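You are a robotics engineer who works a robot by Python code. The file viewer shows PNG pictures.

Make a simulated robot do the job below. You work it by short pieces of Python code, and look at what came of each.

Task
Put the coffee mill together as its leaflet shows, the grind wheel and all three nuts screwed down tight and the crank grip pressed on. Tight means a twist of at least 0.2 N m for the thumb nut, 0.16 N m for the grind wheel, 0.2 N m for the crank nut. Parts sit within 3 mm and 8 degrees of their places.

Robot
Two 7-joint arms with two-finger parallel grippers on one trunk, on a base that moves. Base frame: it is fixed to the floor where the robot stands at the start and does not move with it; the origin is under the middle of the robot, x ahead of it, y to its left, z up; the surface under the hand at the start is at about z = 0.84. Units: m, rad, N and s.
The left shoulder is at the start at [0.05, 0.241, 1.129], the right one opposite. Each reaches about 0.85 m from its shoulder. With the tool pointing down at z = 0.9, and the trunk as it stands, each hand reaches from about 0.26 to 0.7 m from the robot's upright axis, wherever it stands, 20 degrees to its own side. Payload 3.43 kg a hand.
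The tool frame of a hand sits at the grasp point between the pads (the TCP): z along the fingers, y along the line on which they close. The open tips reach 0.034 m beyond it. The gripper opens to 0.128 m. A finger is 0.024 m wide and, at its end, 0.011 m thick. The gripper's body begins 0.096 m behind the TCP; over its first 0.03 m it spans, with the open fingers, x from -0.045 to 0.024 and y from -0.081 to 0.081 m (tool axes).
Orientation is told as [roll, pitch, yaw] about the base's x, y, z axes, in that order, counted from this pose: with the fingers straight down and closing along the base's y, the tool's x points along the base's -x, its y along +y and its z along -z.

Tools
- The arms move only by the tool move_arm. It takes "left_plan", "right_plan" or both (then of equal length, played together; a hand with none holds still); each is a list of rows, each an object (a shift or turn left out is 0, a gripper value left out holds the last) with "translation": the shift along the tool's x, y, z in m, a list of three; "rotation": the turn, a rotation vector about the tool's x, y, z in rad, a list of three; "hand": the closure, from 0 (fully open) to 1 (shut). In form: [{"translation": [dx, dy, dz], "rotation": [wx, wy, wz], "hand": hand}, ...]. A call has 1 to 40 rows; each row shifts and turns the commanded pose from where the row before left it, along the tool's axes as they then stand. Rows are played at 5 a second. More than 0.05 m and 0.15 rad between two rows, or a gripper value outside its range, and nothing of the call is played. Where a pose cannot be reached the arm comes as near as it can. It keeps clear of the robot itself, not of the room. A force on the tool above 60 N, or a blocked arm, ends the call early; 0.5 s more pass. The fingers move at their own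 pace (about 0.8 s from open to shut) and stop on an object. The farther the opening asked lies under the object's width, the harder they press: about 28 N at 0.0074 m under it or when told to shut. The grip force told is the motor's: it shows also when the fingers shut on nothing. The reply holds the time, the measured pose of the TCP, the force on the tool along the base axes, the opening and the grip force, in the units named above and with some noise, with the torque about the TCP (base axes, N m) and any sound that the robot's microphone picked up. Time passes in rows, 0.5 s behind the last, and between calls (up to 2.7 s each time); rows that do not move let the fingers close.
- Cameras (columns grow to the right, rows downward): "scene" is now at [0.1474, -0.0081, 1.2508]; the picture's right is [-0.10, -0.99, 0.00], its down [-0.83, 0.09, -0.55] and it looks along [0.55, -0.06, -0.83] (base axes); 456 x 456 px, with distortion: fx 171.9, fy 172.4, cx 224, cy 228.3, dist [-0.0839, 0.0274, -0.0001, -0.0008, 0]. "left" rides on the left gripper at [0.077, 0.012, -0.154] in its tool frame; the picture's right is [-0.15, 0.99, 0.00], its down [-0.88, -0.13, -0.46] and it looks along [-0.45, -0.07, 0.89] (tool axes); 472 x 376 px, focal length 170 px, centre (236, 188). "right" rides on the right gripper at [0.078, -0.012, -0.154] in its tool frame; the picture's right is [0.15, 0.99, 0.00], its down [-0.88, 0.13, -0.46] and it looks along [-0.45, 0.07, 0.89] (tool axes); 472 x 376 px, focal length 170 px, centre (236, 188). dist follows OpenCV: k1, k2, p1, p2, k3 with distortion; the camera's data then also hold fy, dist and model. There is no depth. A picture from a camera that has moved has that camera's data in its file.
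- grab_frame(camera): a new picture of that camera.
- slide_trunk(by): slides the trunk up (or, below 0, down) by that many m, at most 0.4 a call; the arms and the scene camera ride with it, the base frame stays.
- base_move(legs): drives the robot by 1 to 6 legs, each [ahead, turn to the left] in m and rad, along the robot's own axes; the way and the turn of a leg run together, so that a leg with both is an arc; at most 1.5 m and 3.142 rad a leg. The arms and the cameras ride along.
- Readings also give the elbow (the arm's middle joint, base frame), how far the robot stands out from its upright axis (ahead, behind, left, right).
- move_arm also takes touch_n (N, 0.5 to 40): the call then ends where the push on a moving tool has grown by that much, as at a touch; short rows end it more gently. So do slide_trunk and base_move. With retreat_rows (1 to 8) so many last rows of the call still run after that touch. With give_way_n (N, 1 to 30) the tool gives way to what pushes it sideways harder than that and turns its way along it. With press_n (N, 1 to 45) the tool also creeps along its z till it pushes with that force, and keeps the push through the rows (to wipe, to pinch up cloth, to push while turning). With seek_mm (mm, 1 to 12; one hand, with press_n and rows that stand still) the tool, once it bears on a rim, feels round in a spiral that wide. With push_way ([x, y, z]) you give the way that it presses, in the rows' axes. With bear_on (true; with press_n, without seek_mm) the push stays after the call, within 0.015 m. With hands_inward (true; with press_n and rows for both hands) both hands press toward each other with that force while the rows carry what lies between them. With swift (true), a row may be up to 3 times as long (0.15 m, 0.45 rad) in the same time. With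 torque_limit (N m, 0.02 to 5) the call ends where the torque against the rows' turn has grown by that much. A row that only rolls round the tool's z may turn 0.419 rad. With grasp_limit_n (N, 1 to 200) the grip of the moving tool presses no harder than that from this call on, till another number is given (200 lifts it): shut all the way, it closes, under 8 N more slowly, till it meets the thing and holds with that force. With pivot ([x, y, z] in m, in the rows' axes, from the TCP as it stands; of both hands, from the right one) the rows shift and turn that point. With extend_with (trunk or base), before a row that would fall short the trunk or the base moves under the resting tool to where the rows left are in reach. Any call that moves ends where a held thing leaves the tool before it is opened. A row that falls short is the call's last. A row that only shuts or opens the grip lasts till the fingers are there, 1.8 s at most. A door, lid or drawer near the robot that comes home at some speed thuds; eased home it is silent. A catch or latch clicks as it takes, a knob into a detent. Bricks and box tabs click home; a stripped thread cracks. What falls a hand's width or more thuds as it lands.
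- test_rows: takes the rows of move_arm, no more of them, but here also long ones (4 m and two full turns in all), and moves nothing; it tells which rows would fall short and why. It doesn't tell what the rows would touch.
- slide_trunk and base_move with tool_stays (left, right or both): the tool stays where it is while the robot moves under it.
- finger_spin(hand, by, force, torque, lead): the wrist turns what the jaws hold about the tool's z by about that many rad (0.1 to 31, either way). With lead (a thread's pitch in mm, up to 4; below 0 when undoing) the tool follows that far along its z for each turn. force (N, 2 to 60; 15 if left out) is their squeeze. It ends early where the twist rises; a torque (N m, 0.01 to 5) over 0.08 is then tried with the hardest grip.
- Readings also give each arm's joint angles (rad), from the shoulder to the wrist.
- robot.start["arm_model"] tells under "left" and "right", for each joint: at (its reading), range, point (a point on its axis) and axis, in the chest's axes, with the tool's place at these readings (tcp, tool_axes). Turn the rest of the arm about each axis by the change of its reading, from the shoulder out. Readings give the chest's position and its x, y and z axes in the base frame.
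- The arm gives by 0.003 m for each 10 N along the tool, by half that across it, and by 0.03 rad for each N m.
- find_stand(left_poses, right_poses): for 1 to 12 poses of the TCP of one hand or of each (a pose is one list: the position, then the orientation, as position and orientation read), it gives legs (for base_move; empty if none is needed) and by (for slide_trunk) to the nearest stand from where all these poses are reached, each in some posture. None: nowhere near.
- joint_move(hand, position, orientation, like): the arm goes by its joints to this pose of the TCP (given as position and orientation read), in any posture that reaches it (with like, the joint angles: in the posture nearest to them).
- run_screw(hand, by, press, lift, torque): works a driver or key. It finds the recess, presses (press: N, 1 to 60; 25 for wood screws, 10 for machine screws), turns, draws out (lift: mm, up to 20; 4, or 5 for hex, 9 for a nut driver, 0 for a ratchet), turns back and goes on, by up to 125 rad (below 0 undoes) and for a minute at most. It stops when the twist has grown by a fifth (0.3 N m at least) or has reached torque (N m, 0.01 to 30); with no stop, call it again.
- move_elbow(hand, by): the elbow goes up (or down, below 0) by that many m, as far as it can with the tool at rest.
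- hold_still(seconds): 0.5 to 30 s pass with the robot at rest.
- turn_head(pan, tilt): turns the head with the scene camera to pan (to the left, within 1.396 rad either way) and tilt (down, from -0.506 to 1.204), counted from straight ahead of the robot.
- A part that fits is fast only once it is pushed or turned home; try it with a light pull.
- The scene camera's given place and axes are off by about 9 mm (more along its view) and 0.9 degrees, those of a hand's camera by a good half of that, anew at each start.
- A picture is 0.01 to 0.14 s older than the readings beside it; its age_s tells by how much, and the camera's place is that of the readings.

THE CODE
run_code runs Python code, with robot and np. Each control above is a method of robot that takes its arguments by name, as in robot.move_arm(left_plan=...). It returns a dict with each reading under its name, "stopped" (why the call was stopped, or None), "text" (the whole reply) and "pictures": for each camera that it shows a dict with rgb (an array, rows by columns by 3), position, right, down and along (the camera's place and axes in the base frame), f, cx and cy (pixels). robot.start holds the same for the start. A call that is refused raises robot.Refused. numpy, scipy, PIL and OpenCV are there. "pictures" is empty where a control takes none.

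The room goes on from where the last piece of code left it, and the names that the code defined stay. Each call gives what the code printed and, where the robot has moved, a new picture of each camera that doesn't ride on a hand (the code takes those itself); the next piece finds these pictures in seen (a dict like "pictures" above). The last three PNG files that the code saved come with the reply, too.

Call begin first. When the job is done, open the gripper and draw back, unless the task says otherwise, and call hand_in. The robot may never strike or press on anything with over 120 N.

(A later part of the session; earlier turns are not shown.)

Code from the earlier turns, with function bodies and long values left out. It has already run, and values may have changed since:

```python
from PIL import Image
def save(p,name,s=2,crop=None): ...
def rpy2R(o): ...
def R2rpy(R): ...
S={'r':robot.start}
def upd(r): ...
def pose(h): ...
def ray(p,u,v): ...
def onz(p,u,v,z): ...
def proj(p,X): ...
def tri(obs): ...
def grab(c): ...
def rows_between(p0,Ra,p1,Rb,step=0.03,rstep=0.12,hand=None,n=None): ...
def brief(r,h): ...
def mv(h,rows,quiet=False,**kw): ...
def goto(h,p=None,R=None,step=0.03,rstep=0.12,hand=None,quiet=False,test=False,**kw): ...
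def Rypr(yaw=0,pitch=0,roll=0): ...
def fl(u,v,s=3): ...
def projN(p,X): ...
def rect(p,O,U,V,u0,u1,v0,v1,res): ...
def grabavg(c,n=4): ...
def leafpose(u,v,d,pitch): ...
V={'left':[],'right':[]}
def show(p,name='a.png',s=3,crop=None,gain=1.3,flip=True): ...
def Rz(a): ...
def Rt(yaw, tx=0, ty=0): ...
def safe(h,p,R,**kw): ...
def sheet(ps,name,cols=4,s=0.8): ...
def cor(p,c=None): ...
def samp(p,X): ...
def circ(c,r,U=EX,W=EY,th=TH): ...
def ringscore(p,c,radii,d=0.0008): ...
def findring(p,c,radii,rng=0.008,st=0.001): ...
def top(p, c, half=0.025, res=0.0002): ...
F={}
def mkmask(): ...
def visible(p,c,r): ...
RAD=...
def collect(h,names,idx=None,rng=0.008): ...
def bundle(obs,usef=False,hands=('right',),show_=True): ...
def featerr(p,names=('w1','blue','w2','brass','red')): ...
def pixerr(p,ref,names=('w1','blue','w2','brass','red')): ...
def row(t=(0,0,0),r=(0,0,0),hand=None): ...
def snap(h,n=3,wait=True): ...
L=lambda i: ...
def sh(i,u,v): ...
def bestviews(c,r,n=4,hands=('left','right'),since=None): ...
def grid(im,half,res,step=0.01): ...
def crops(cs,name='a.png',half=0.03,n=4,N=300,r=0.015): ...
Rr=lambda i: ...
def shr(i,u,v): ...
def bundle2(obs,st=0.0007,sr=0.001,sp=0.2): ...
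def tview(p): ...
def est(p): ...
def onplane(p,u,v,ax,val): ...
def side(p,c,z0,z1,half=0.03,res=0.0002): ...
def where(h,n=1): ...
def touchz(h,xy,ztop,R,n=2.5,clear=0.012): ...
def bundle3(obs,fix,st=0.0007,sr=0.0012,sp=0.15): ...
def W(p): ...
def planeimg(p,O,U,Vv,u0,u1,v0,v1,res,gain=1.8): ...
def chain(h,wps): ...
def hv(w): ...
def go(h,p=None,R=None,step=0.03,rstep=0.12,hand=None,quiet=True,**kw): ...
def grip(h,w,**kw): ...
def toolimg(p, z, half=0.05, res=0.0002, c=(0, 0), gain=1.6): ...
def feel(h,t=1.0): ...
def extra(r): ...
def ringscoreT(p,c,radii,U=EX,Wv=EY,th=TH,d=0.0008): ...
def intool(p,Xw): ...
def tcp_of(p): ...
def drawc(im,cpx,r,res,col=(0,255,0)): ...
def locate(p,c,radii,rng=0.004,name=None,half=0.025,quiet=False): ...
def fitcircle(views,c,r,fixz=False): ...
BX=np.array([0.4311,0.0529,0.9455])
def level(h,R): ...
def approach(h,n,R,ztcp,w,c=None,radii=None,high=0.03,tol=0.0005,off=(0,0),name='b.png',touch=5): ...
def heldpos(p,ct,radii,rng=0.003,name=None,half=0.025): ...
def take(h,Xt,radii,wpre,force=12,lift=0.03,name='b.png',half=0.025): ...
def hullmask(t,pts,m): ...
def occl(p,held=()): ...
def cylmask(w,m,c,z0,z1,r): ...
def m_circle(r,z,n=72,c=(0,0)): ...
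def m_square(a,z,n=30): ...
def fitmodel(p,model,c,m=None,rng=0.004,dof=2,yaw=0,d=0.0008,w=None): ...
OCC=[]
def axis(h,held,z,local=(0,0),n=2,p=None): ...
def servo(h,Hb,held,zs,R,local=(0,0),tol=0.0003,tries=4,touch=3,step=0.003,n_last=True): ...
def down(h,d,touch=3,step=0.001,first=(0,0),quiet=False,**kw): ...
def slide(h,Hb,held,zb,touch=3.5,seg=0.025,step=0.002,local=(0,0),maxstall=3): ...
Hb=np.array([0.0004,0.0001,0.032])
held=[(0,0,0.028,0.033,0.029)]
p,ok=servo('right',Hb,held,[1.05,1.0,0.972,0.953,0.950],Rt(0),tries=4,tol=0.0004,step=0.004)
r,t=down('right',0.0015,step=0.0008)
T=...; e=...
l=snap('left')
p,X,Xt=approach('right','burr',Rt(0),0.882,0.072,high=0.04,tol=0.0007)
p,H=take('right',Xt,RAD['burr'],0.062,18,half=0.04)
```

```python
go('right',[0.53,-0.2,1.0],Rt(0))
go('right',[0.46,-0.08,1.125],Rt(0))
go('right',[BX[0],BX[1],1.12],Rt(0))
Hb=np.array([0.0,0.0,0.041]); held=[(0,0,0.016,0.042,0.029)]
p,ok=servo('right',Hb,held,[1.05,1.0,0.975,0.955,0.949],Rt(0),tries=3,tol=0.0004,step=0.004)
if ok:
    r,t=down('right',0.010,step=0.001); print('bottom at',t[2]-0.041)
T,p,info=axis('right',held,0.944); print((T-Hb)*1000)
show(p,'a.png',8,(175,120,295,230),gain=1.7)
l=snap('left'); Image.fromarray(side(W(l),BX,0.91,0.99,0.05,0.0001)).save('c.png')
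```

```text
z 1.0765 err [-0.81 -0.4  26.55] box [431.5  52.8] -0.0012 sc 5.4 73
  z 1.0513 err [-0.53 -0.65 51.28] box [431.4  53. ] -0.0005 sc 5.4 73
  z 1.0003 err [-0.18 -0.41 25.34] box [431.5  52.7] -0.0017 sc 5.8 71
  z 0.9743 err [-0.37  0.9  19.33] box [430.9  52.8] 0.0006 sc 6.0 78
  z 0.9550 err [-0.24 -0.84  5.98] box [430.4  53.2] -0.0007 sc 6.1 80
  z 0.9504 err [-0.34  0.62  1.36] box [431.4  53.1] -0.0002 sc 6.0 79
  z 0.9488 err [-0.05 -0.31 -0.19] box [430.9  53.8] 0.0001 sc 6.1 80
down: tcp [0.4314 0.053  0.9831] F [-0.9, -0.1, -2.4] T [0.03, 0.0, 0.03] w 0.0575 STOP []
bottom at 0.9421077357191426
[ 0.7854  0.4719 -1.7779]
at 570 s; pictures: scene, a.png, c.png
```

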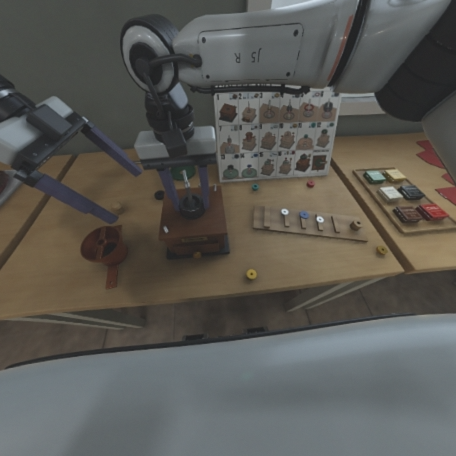

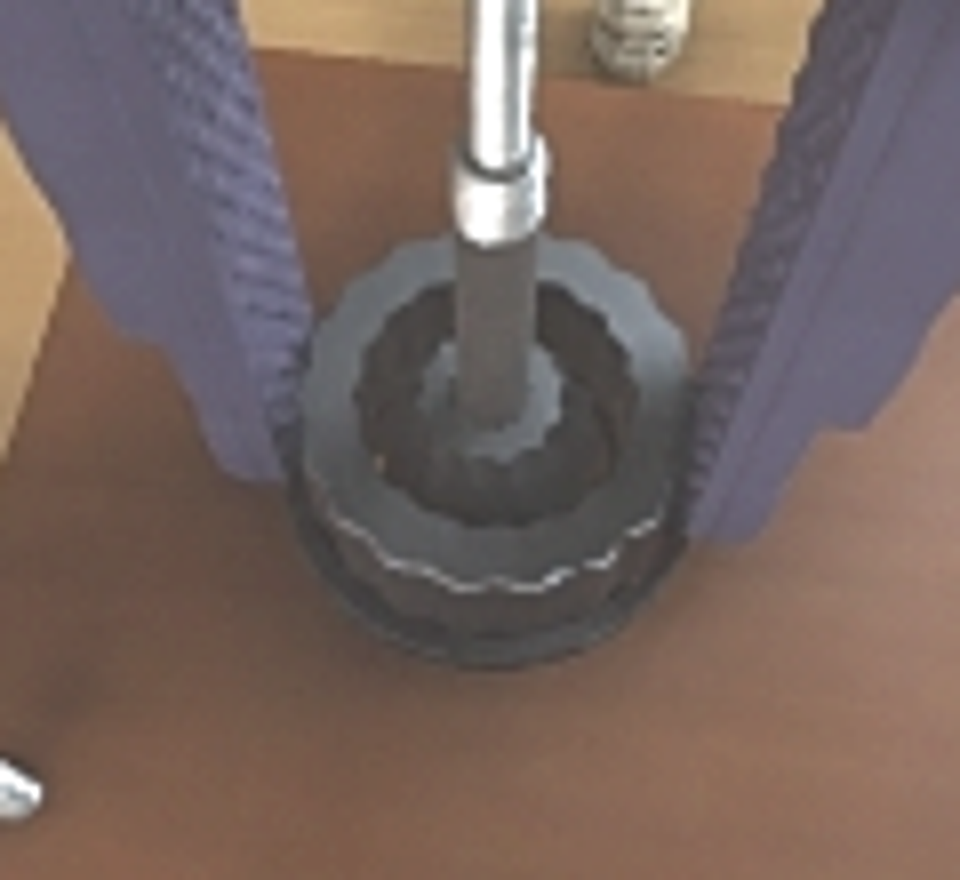

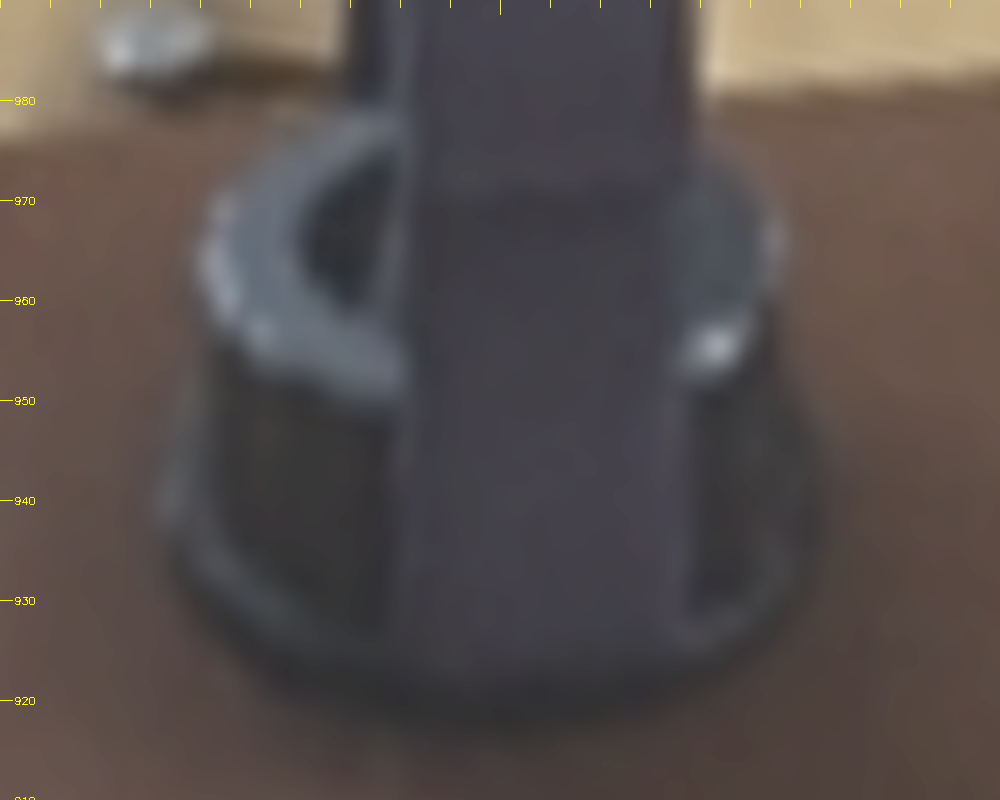

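```python
r=mv('right',[row()]*6,press_n=6); print(where('right')[0])
grip('right',0.07,quiet=True)
mv('right',[row([0,0,-0.005])]*2+[row([0,0,-0.01])]*2,quiet=True)
p=snap('right'); show(p,'a.png',8,(175,110,295,220),gain=1.7)
locate(p,[BX[0],BX[1],0.967],RAD['burr']); print(axis('right',[],0.967,p=p)[2])
mv('right',[row([0,0,-0.02],hand=0)]*5,quiet=True)
go('right',[0.42,-0.16,1.10],Rt(0.3))
RVIEW=([0.41,-0.13,1.06],Rt(0.9,0,-0.6))
safe('right',*RVIEW,quiet=False)
OCC[:]=[(0,0,0.94,0.968,0.029)]
go('left',[0.47,0.24,1.08],Rt(3.6),hand=hv(0.04))
go('left',[0.50,0.22,1.06],Rt(2.0))
go('left',[0.57,0.16,1.02],Rt(0.6))
F['spring']=np.array([0.599,0.035,0.8693])
p,X,Xt=approach('left','spring',Rt(0.3),0.881,0.04,high=0.05,tol=0.0007)
print(S['r']['left_joint angles'],S['r']['left_elbow'])
show(p,'c.png',8,(185,120,285,220),gain=1.4)
```

```text
right t 571.0 p [0.432, 0.052, 0.9833] o [-0.002, 0.0, 0.002] F [0.1, -0.2, 3.5] T [-0.12, 0.03, -0.01] w 0.0575 g 16.6 stop None
   > right joints allow a turn about the tool's z of: [5.061, -1.222]
[0.4324 0.0527 0.9837]
world [0.4324 0.0532 0.967 ] tool(mm) [-0.24  0.93 45.22] score 1.62
(array([0.4314, 0.0538, 0.    ]), np.float64(0.0006152026721001009), np.float64(5.914083957672119), 81)
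right t 579.4 p [0.41, -0.1311, 1.061] o [-0.012, -0.595, 0.903] F [-0.6, 0.4, 1.1] T [-0.02, 0.01, 0.01] w 0.1279 g 0.1 stop None
   > right joints allow a turn about the tool's z of: [5.76, -0.175]
  at z 0.9345 part in tool [-1.45 -0.43 65.2 ] step [-1.6 -0.5 41.5]
  at z 0.8927 part in tool [-0.46  1.73 23.41] step [-0.4  1.8  8.7]
  at z 0.8833 part in tool [-0.16 -1.27 14.04] step [-0.1 -1.2  2.3]
  at z 0.8813 part in tool [-0.73 -0.   12.  ] step [-0.7  0.   0.3]
world [0.5993 0.0362 0.8693] tool(mm) [-0.72 -0.04 12.05] score 0.82
tcp [0.5986 0.0361 0.8813]
[1.56, -0.014, -1.593, 0.7, -1.559, 1.552, -2.126] [0.3589, 0.2158, 1.1223]
at 596 s; pictures: scene, a.png, b.png, c.png
```

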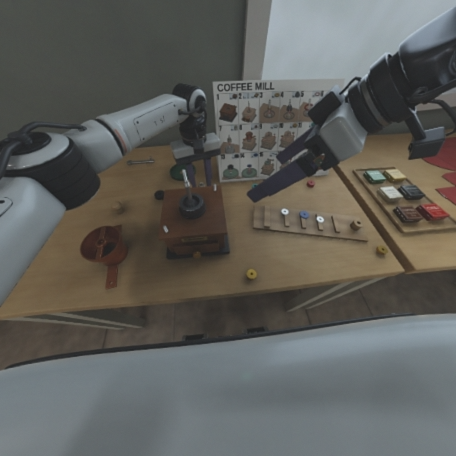

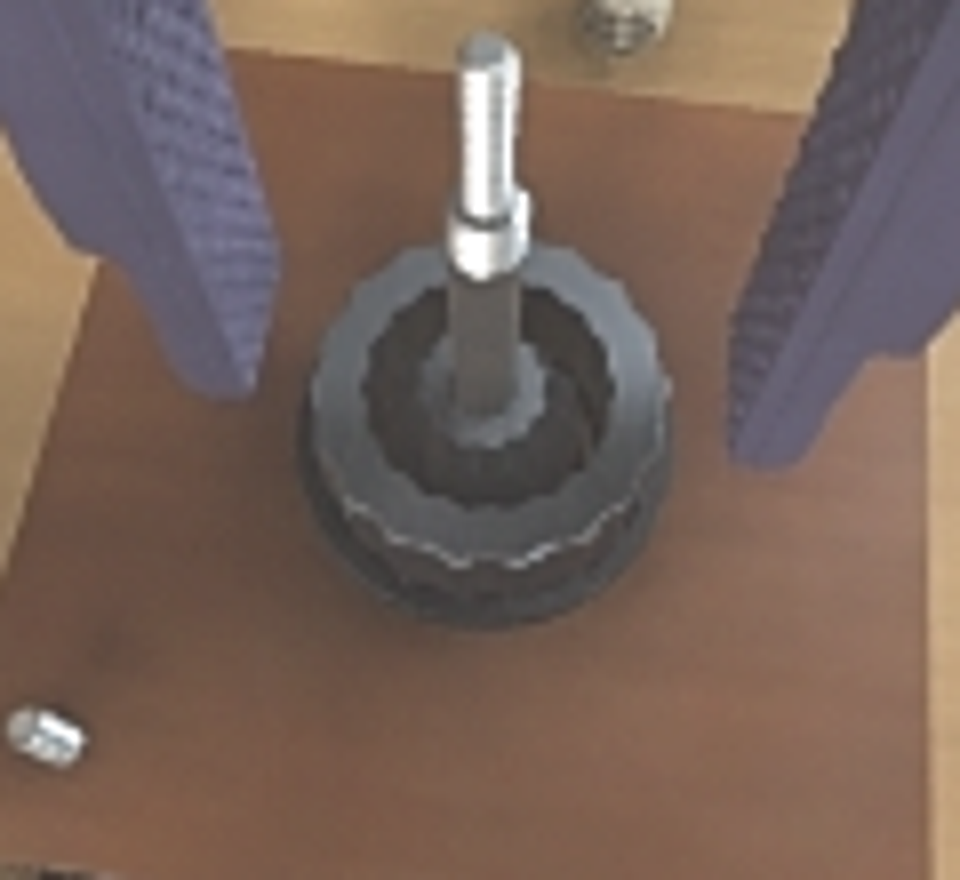

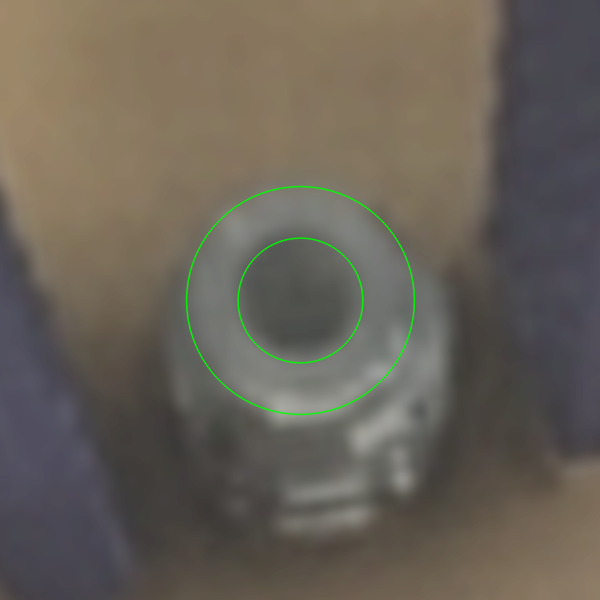

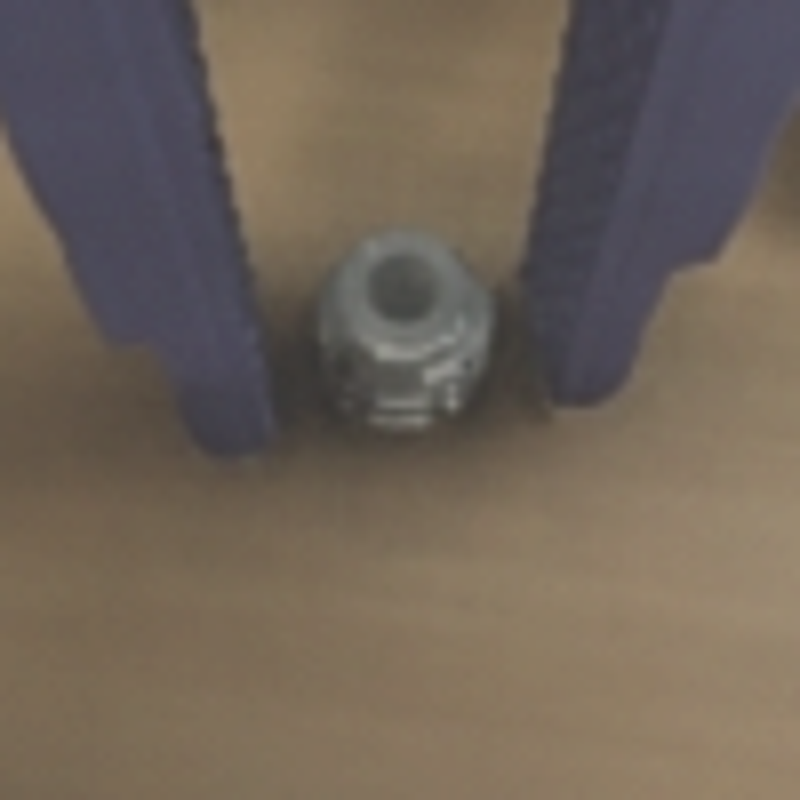

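```python
p,H=take('left',Xt,RAD['spring'],0.03,14)
show(p,'a.png',8,(185,120,285,220),gain=1.5)
```

```text
left t 597.5 p [0.5986, 0.0365, 0.8819] o [-0.002, 0.006, 0.299] F [0.2, 0.7, -0.4] T [-0.02, 0.01, 0.0] w 0.0229 g 14.0 stop None
   > left joints allow a turn about the tool's z of: [0.873, -5.061]
held at (tool mm) [-0.53  1.21 12.05] score 0.72
held at (tool mm) [-0.53  1.21 12.05] score 0.76
width 0.0229 force 13.6 [-0.7, 0.5, 0.4]
at 600 s; pictures: scene, b.png, a.png
```

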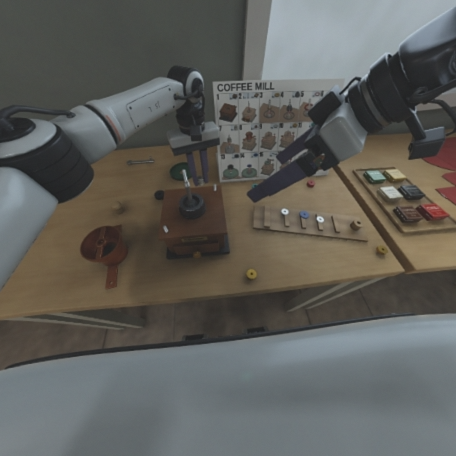

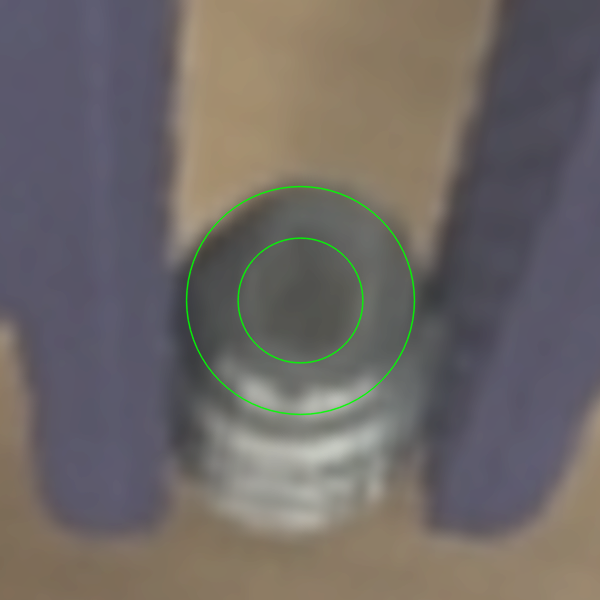

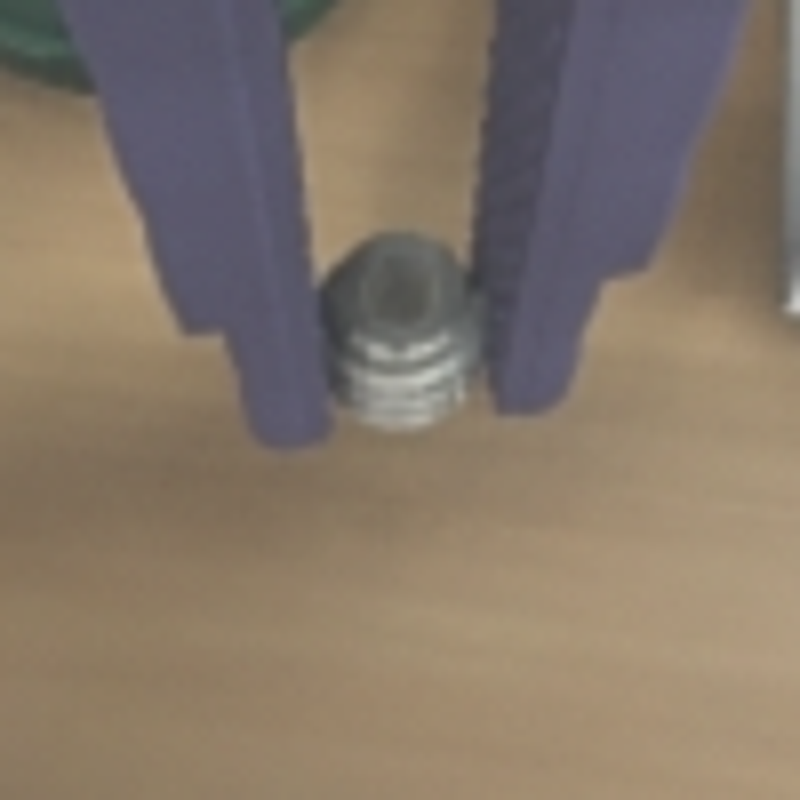

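```python
go('left',[0.59,0.07,1.0],Rt(0.3))
go('left',[0.56,0.08,1.13],Rt(0.2))
go('left',[BX[0],BX[1],1.125],Rt(0))
Hb=np.array([-0.0008,0.0005,0.0413]); held=[(0,0,0.011,0.042,0.013)]
p,ok=servo('left',Hb,held,[1.066],Rt(0),tries=2,tol=0.0005)
show(p,'a.png',8,(185,120,285,220),gain=1.7); heldpos(p,H,RAD['spring'])
q=snap('right'); show(q,'b.png'); Image.fromarray(side(W(q),BX,1.02,1.11,0.04,0.0001)).save('c.png')
```

```text
z 1.0853 err [ 2.54  0.73 19.29] box [430.5  53.8] 0.0007 sc 4.3 90
  z 1.0667 err [-1.98 -0.23  0.69] box [431.   52.7] 0.0023 sc 4.4 88
  z 1.0645 err [-0.42  0.27 -1.48] box [430.6  53.4] 0.0007 sc 4.5 88
held at (tool mm) [-0.79  0.3  12.05] score 1.02
at 608 s; pictures: scene, a.png, b.png, c.png
```

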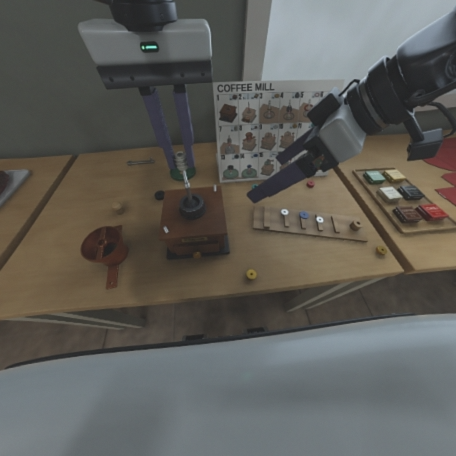

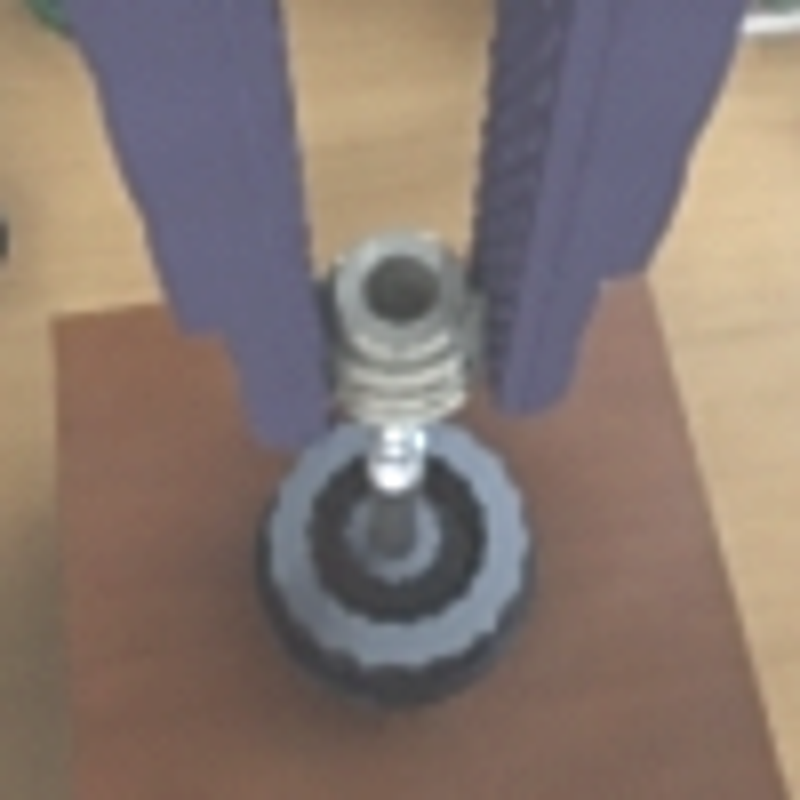

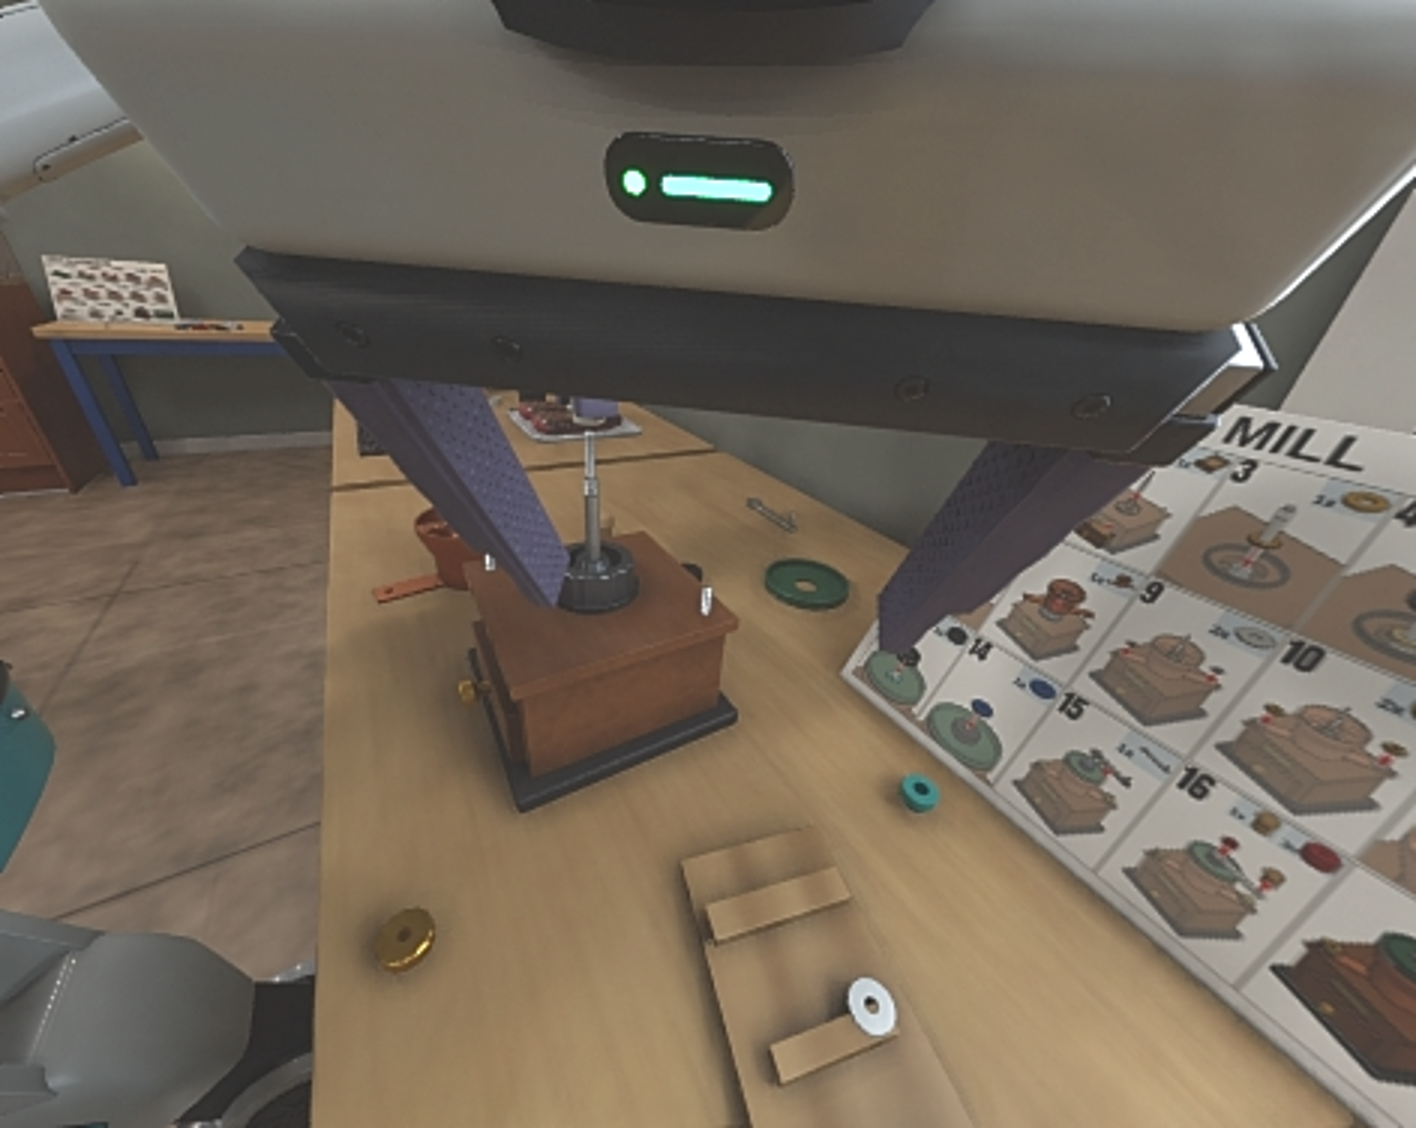

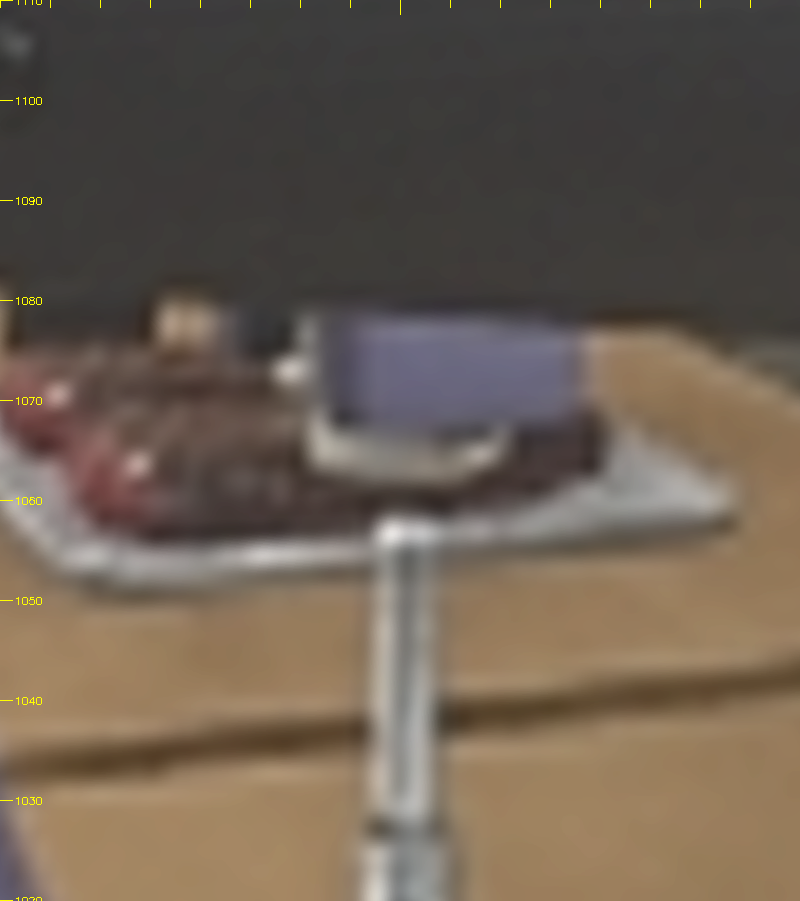

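```python
Hb=np.array([-0.0007,0.0003,0.0413])
p,ok=servo('left',Hb,held,[1.045,1.032],Rt(0),tries=1)
if ok: p,ok=slide('left',Hb,held,0.972)
if ok:
    r,t=down('left',0.01); print('bottom',t[2]-0.0413)
p=snap('left'); show(p,'a.png',8,(185,120,285,220),gain=1.7)
q=snap('right'); Image.fromarray(side(W(q),BX,0.93,1.03,0.04,0.0001)).save('c.png')
```

```text
z 1.0646 err [-0.51  0.52 19.58] box [430.7  53.4] 0.0022 sc 4.5 88
  z 1.0448 err [-0.3   0.08 12.79] box [429.6  53.6] 0.0011 sc 4.6 86
  z 1.0322 err [0.02 0.12 0.22] box [431.4  53. ] -0.0021 sc 4.7 87
  z 1.0323 err [0.09 0.13] box [431.4  53. ] F [0.3, -0.6, -0.1]
   touch at 1.0161 []
  z 1.0161 err [0.12 0.71] box [430.9  52.9] F [0.1, 0.7, 0.4]
   touch at 1.0154 []
  z 1.0154 err [ 0.26 -0.47] box [430.   52.8] F [-0.9, -0.2, 0.1]
  z 0.9910 err [0.1  0.24] box [430.7  53.4] F [-0.8, 0.4, -0.9]
  z 0.9717 err [0.04 0.26] box [430.9  53.9] F [0.2, 0.0, -0.5]
down: tcp [0.4288 0.053  1.0086] F [0.0, -0.5, 0.5] T [0.03, 0.01, 0.01] w 0.0229 STOP []
bottom 0.9673214285239552
at 628 s; pictures: scene, a.png, c.png
```

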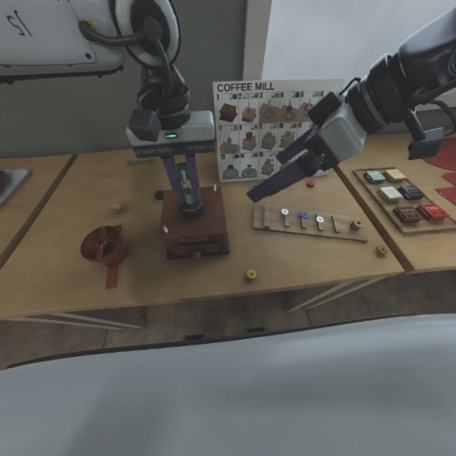

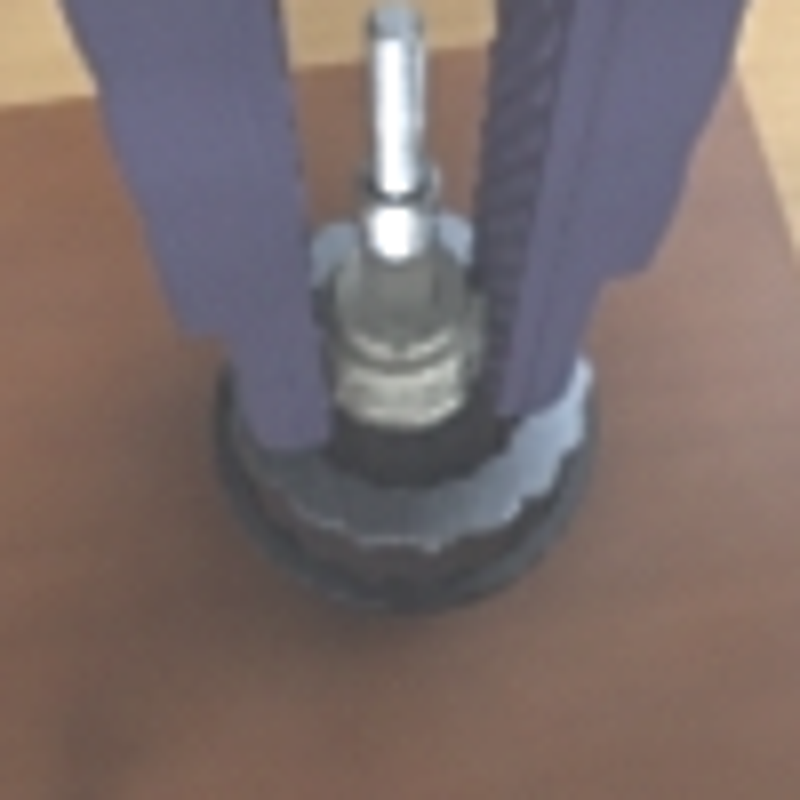

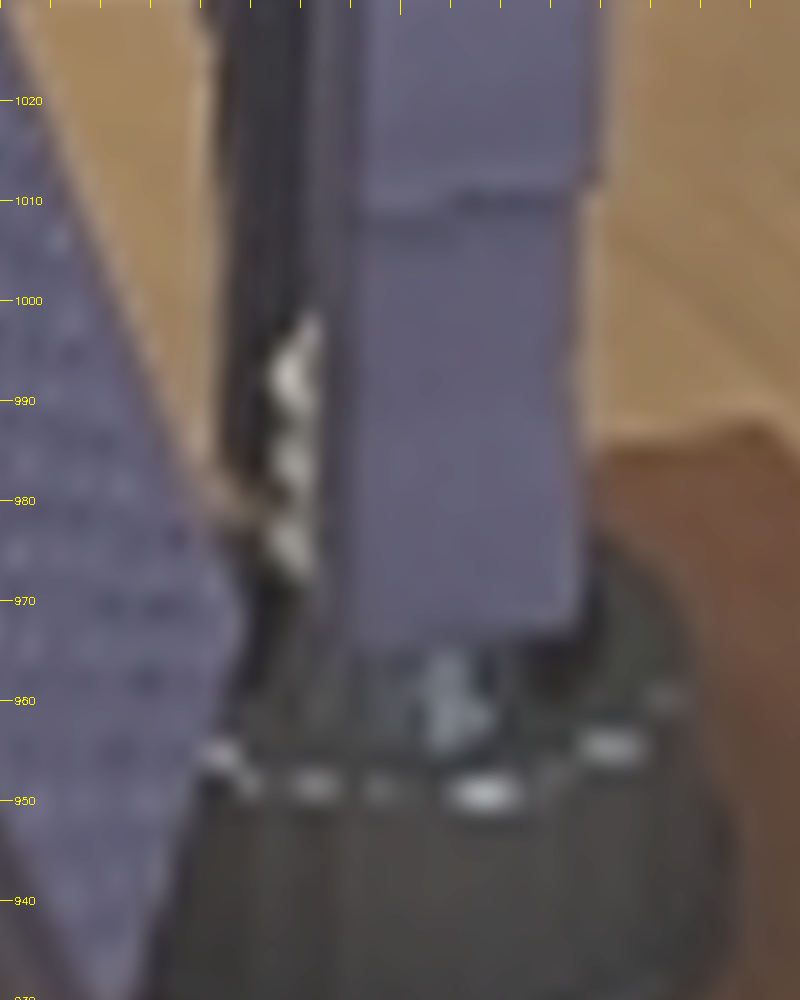

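```python
r=mv('left',[row()]*5,press_n=4,quiet=True); print(where('left')[0])
grip('left',0.04,quiet=True)
mv('left',[row([0,0,-0.005])]*2+[row([0,0,-0.02])]*5,quiet=True)
q=snap('right'); Image.fromarray(side(W(q),BX,0.93,1.03,0.04,0.0001)).save('c.png')
OCC[:]=[(0,0,0.94,0.968,0.029),(0,0,0.96,1.0,0.013)]
go('left',[0.40,0.22,1.11],Rt(0.8),hand=0)
HY=np.radians(8.65); Rh=Rt(HY+np.pi/2)
go('left',[0.379,0.29,1.0],Rh)
go('left',[0.379,0.29,0.96],Rh)
p=snap('left'); show(p,'a.png')
vs=[W(V['left'][i]) for i in (0,1,5,9,11,18)]+[W(V['right'][i]) for i in (42,47)]+[W(p)]
for r_ in (0.049,0.046,0.0125,0.0078): print(fitcircle(vs,F['hub'],r_))
for c in ([0.4632,0.3019,0.845],[0.2968,0.2766,0.845]):
    vv=[w for w in vs if visible(w,np.array(c),0.004)]; print(len(vv),fitcircle(vv,np.array(c),0.0035))
Image.fromarray(side(W(V['right'][63]),F['hub'],0.82,0.94,0.07,0.00015)).save('b.png')
```

```text
[0.4294 0.0536 1.0089]
[380.3125 290.6502 907.6689  48.4186]
[378.9951 289.7951 909.2618  46.7348]
[379.0791 288.9991 909.6692  12.8581]
[378.9005 289.7945 909.0084   7.8929]
8 [462.5536 301.5702 846.4839   3.573 ]
8 [295.0885 276.9973 846.7239   3.5579]
at 638 s; pictures: scene, c.png, a.png, b.png
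```

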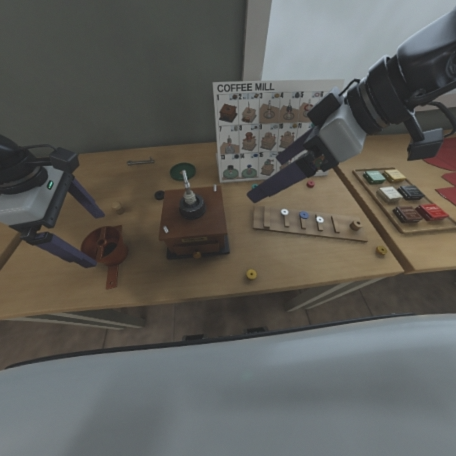

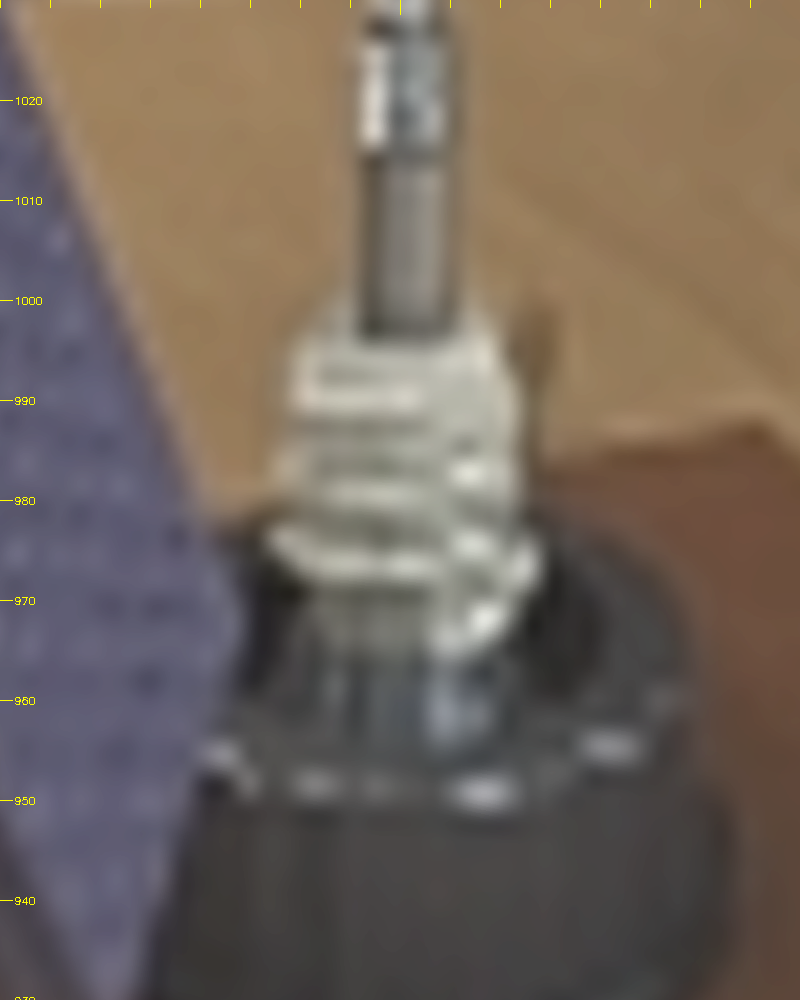

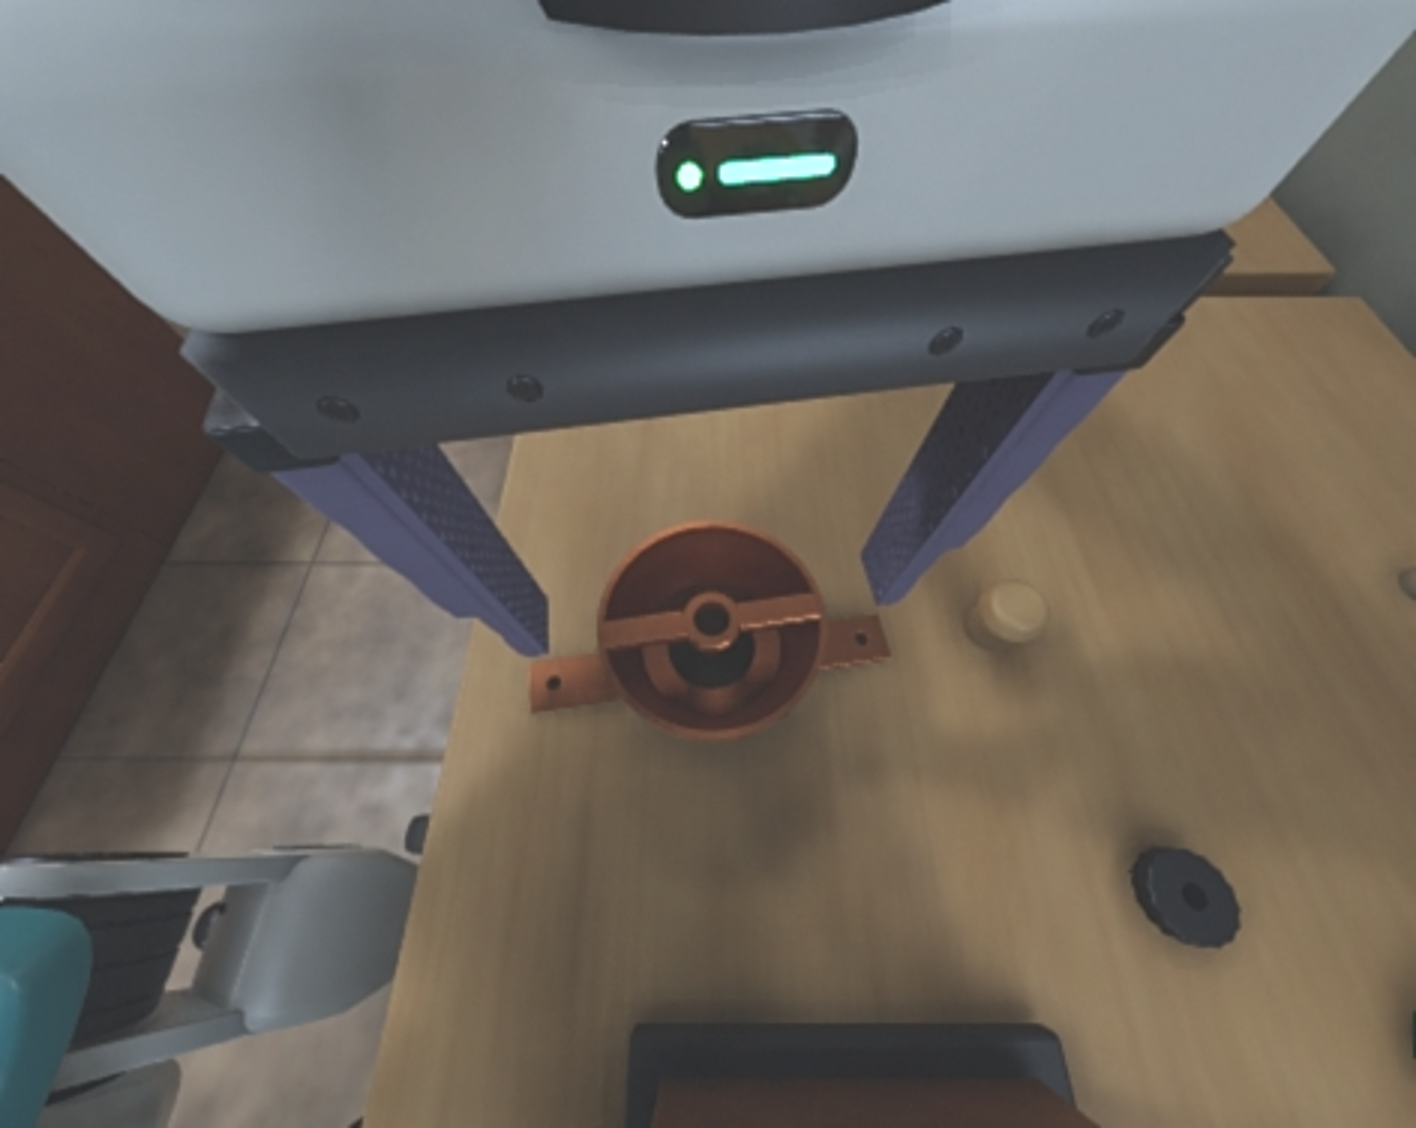

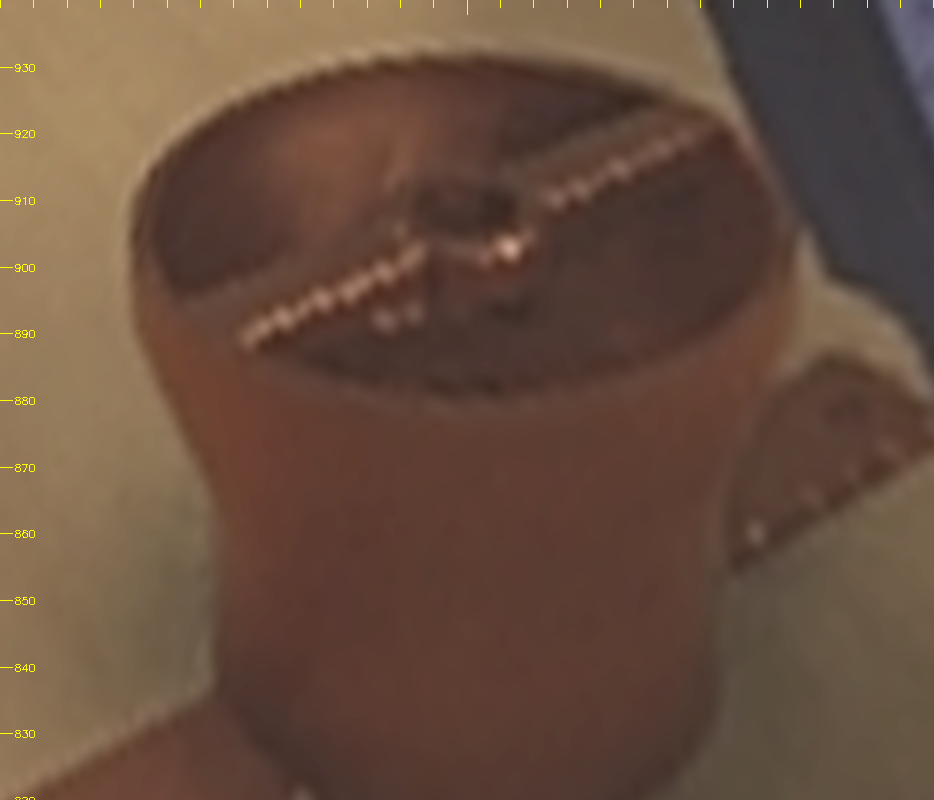

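```python
HY=np.radians(8.35); Rh=Rt(HY+np.pi/2)
F['hub']=np.array([0.3789,0.2895,0.909]); RAD['hub']=[0.0128,0.0079]
p,X,Xt=approach('left','hub',Rh,0.922,0.118,high=0.03,tol=0.0007)
def holes(p,zt,yh=0.0848,rng=0.003):
    t=tview(p); return [findring(t,np.array([Xt[0],s*yh,zt]),[0.0036],rng=rng)[0] for s in (1,-1)]
zt=tcp_of(p)[0][2]-0.8465
print(np.array(holes(p,zt))*1000)
p,H=take('left',Xt,RAD['hub'],0.106,28,half=0.06)
print(np.array(holes(p,zt))*1000,feel('left'))
show(p,'a.png',5,(140,100,330,230),gain=1.5)
```

```text
at z 0.9515 part in tool [ 0.25  0.38 42.47] step [ 0.1  0.5 17.5]
  at z 0.9335 part in tool [ 0.44 -0.52 24.55] step [ 0.5 -0.5  8.6]
  at z 0.9245 part in tool [ 0.26 -0.11 15.49] step [ 0.2 -0.2  2.5]
  at z 0.9227 part in tool [-0.9   0.04 13.74] step [-0.9  0.2  0.7]
  at z 0.9218 part in tool [-0.2   0.07 12.81] step [-0.2  0.  -0.2]
world [0.3784 0.2898 0.909 ] tool(mm) [-0.13  0.12 12.76] score 1.29
tcp [0.3785 0.2897 0.9218]
[[  0.1752  85.1582  75.2587]
 [  0.4962 -84.403   75.2587]]
left t 646.7 p [0.3791, 0.2896, 0.9222] o [-0.005, -0.002, 1.713] F [-0.9, -0.3, 0.3] T [0.05, -0.13, -0.05] w 0.0997 g 28.1 stop None
   > left joints allow a turn about the tool's z of: [2.443, -3.491]
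held at (tool mm) [-0.18  0.37 12.76] score 1.27
held at (tool mm) [-0.13  0.48 12.76] score 1.16
width 0.0997 force 27.8 [-0.8, 0.7, -2.3]
[[  0.7347  84.5995  75.2587]
 [  0.4211 -83.9285  75.2587]] (array([ 0. , -0.4, -2.8]), array([ 0.  , -0.03, -0.04]))
at 650 s; pictures: scene, b.png, a.png
```

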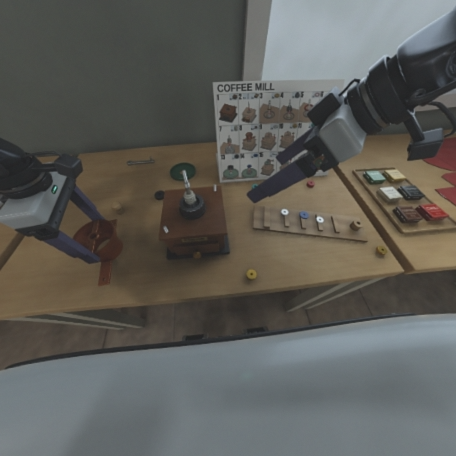

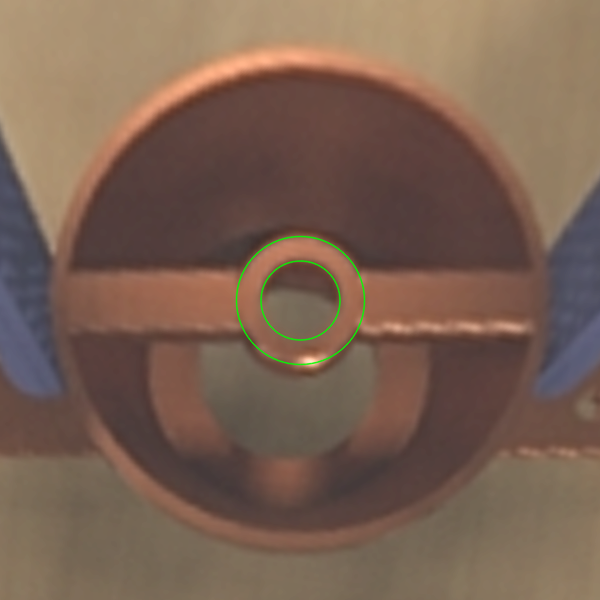

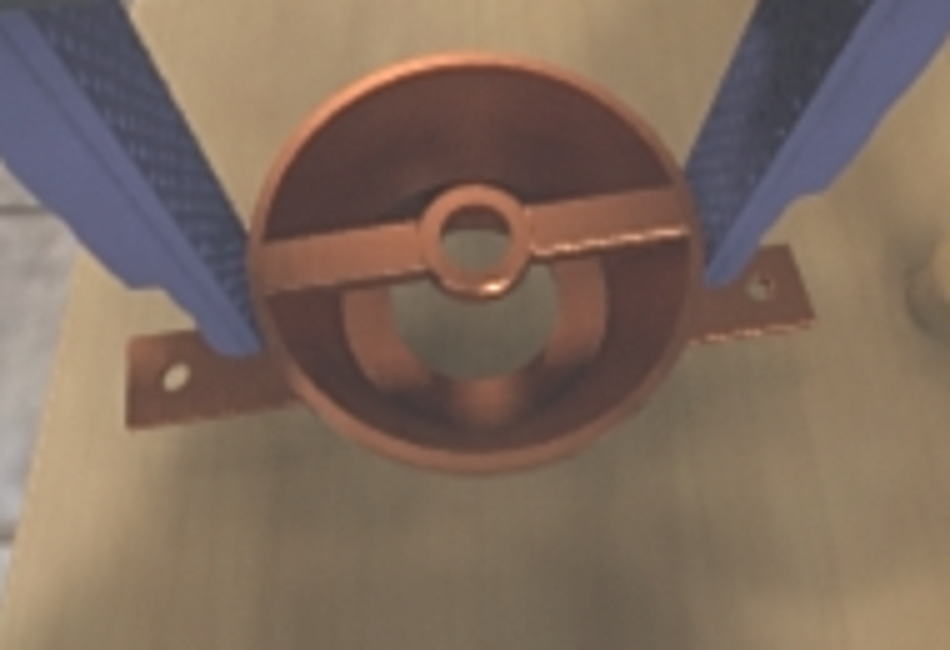

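```python
mv('right',[row([0,0.01,-0.015])]*2,quiet=True)
R45=Rt(np.pi/4)
go('left',[0.385,0.28,1.05],Rh,step=0.02)
rows=chain('left',[([0.41,0.24,1.16],R45),([BX[0],BX[1],1.16],R45)])
t=robot.test_rows(left_plan=rows)['text']; print(t)
if 'every row' in t:
    go('left',[0.41,0.24,1.16],R45,step=0.015,rstep=0.08)
    go('left',[BX[0],BX[1],1.16],R45,step=0.015,quiet=False)
    p=snap('left'); show(p,'a.png',5,(140,90,330,230),gain=1.5)
    print(np.array(holes(p,zt))*1000); heldpos(p,H,RAD['hub'])
```

```text
every row is in reach
left t 658.4 p [0.4285, 0.0519, 1.16] o [0.005, 0.002, 0.785] F [0.6, 0.2, -2.7] T [-0.04, -0.01, 0.06] w 0.0997 g 27.8 stop None
   > left joints allow a turn about the tool's z of: [1.745, -4.712]
[[ -0.7205  84.6656  75.2587]
 [ -0.0897 -84.8811  75.2587]]
held at (tool mm) [ 0.29  0.44 12.76] score 0.78
at 659 s; pictures: scene, a.png
```

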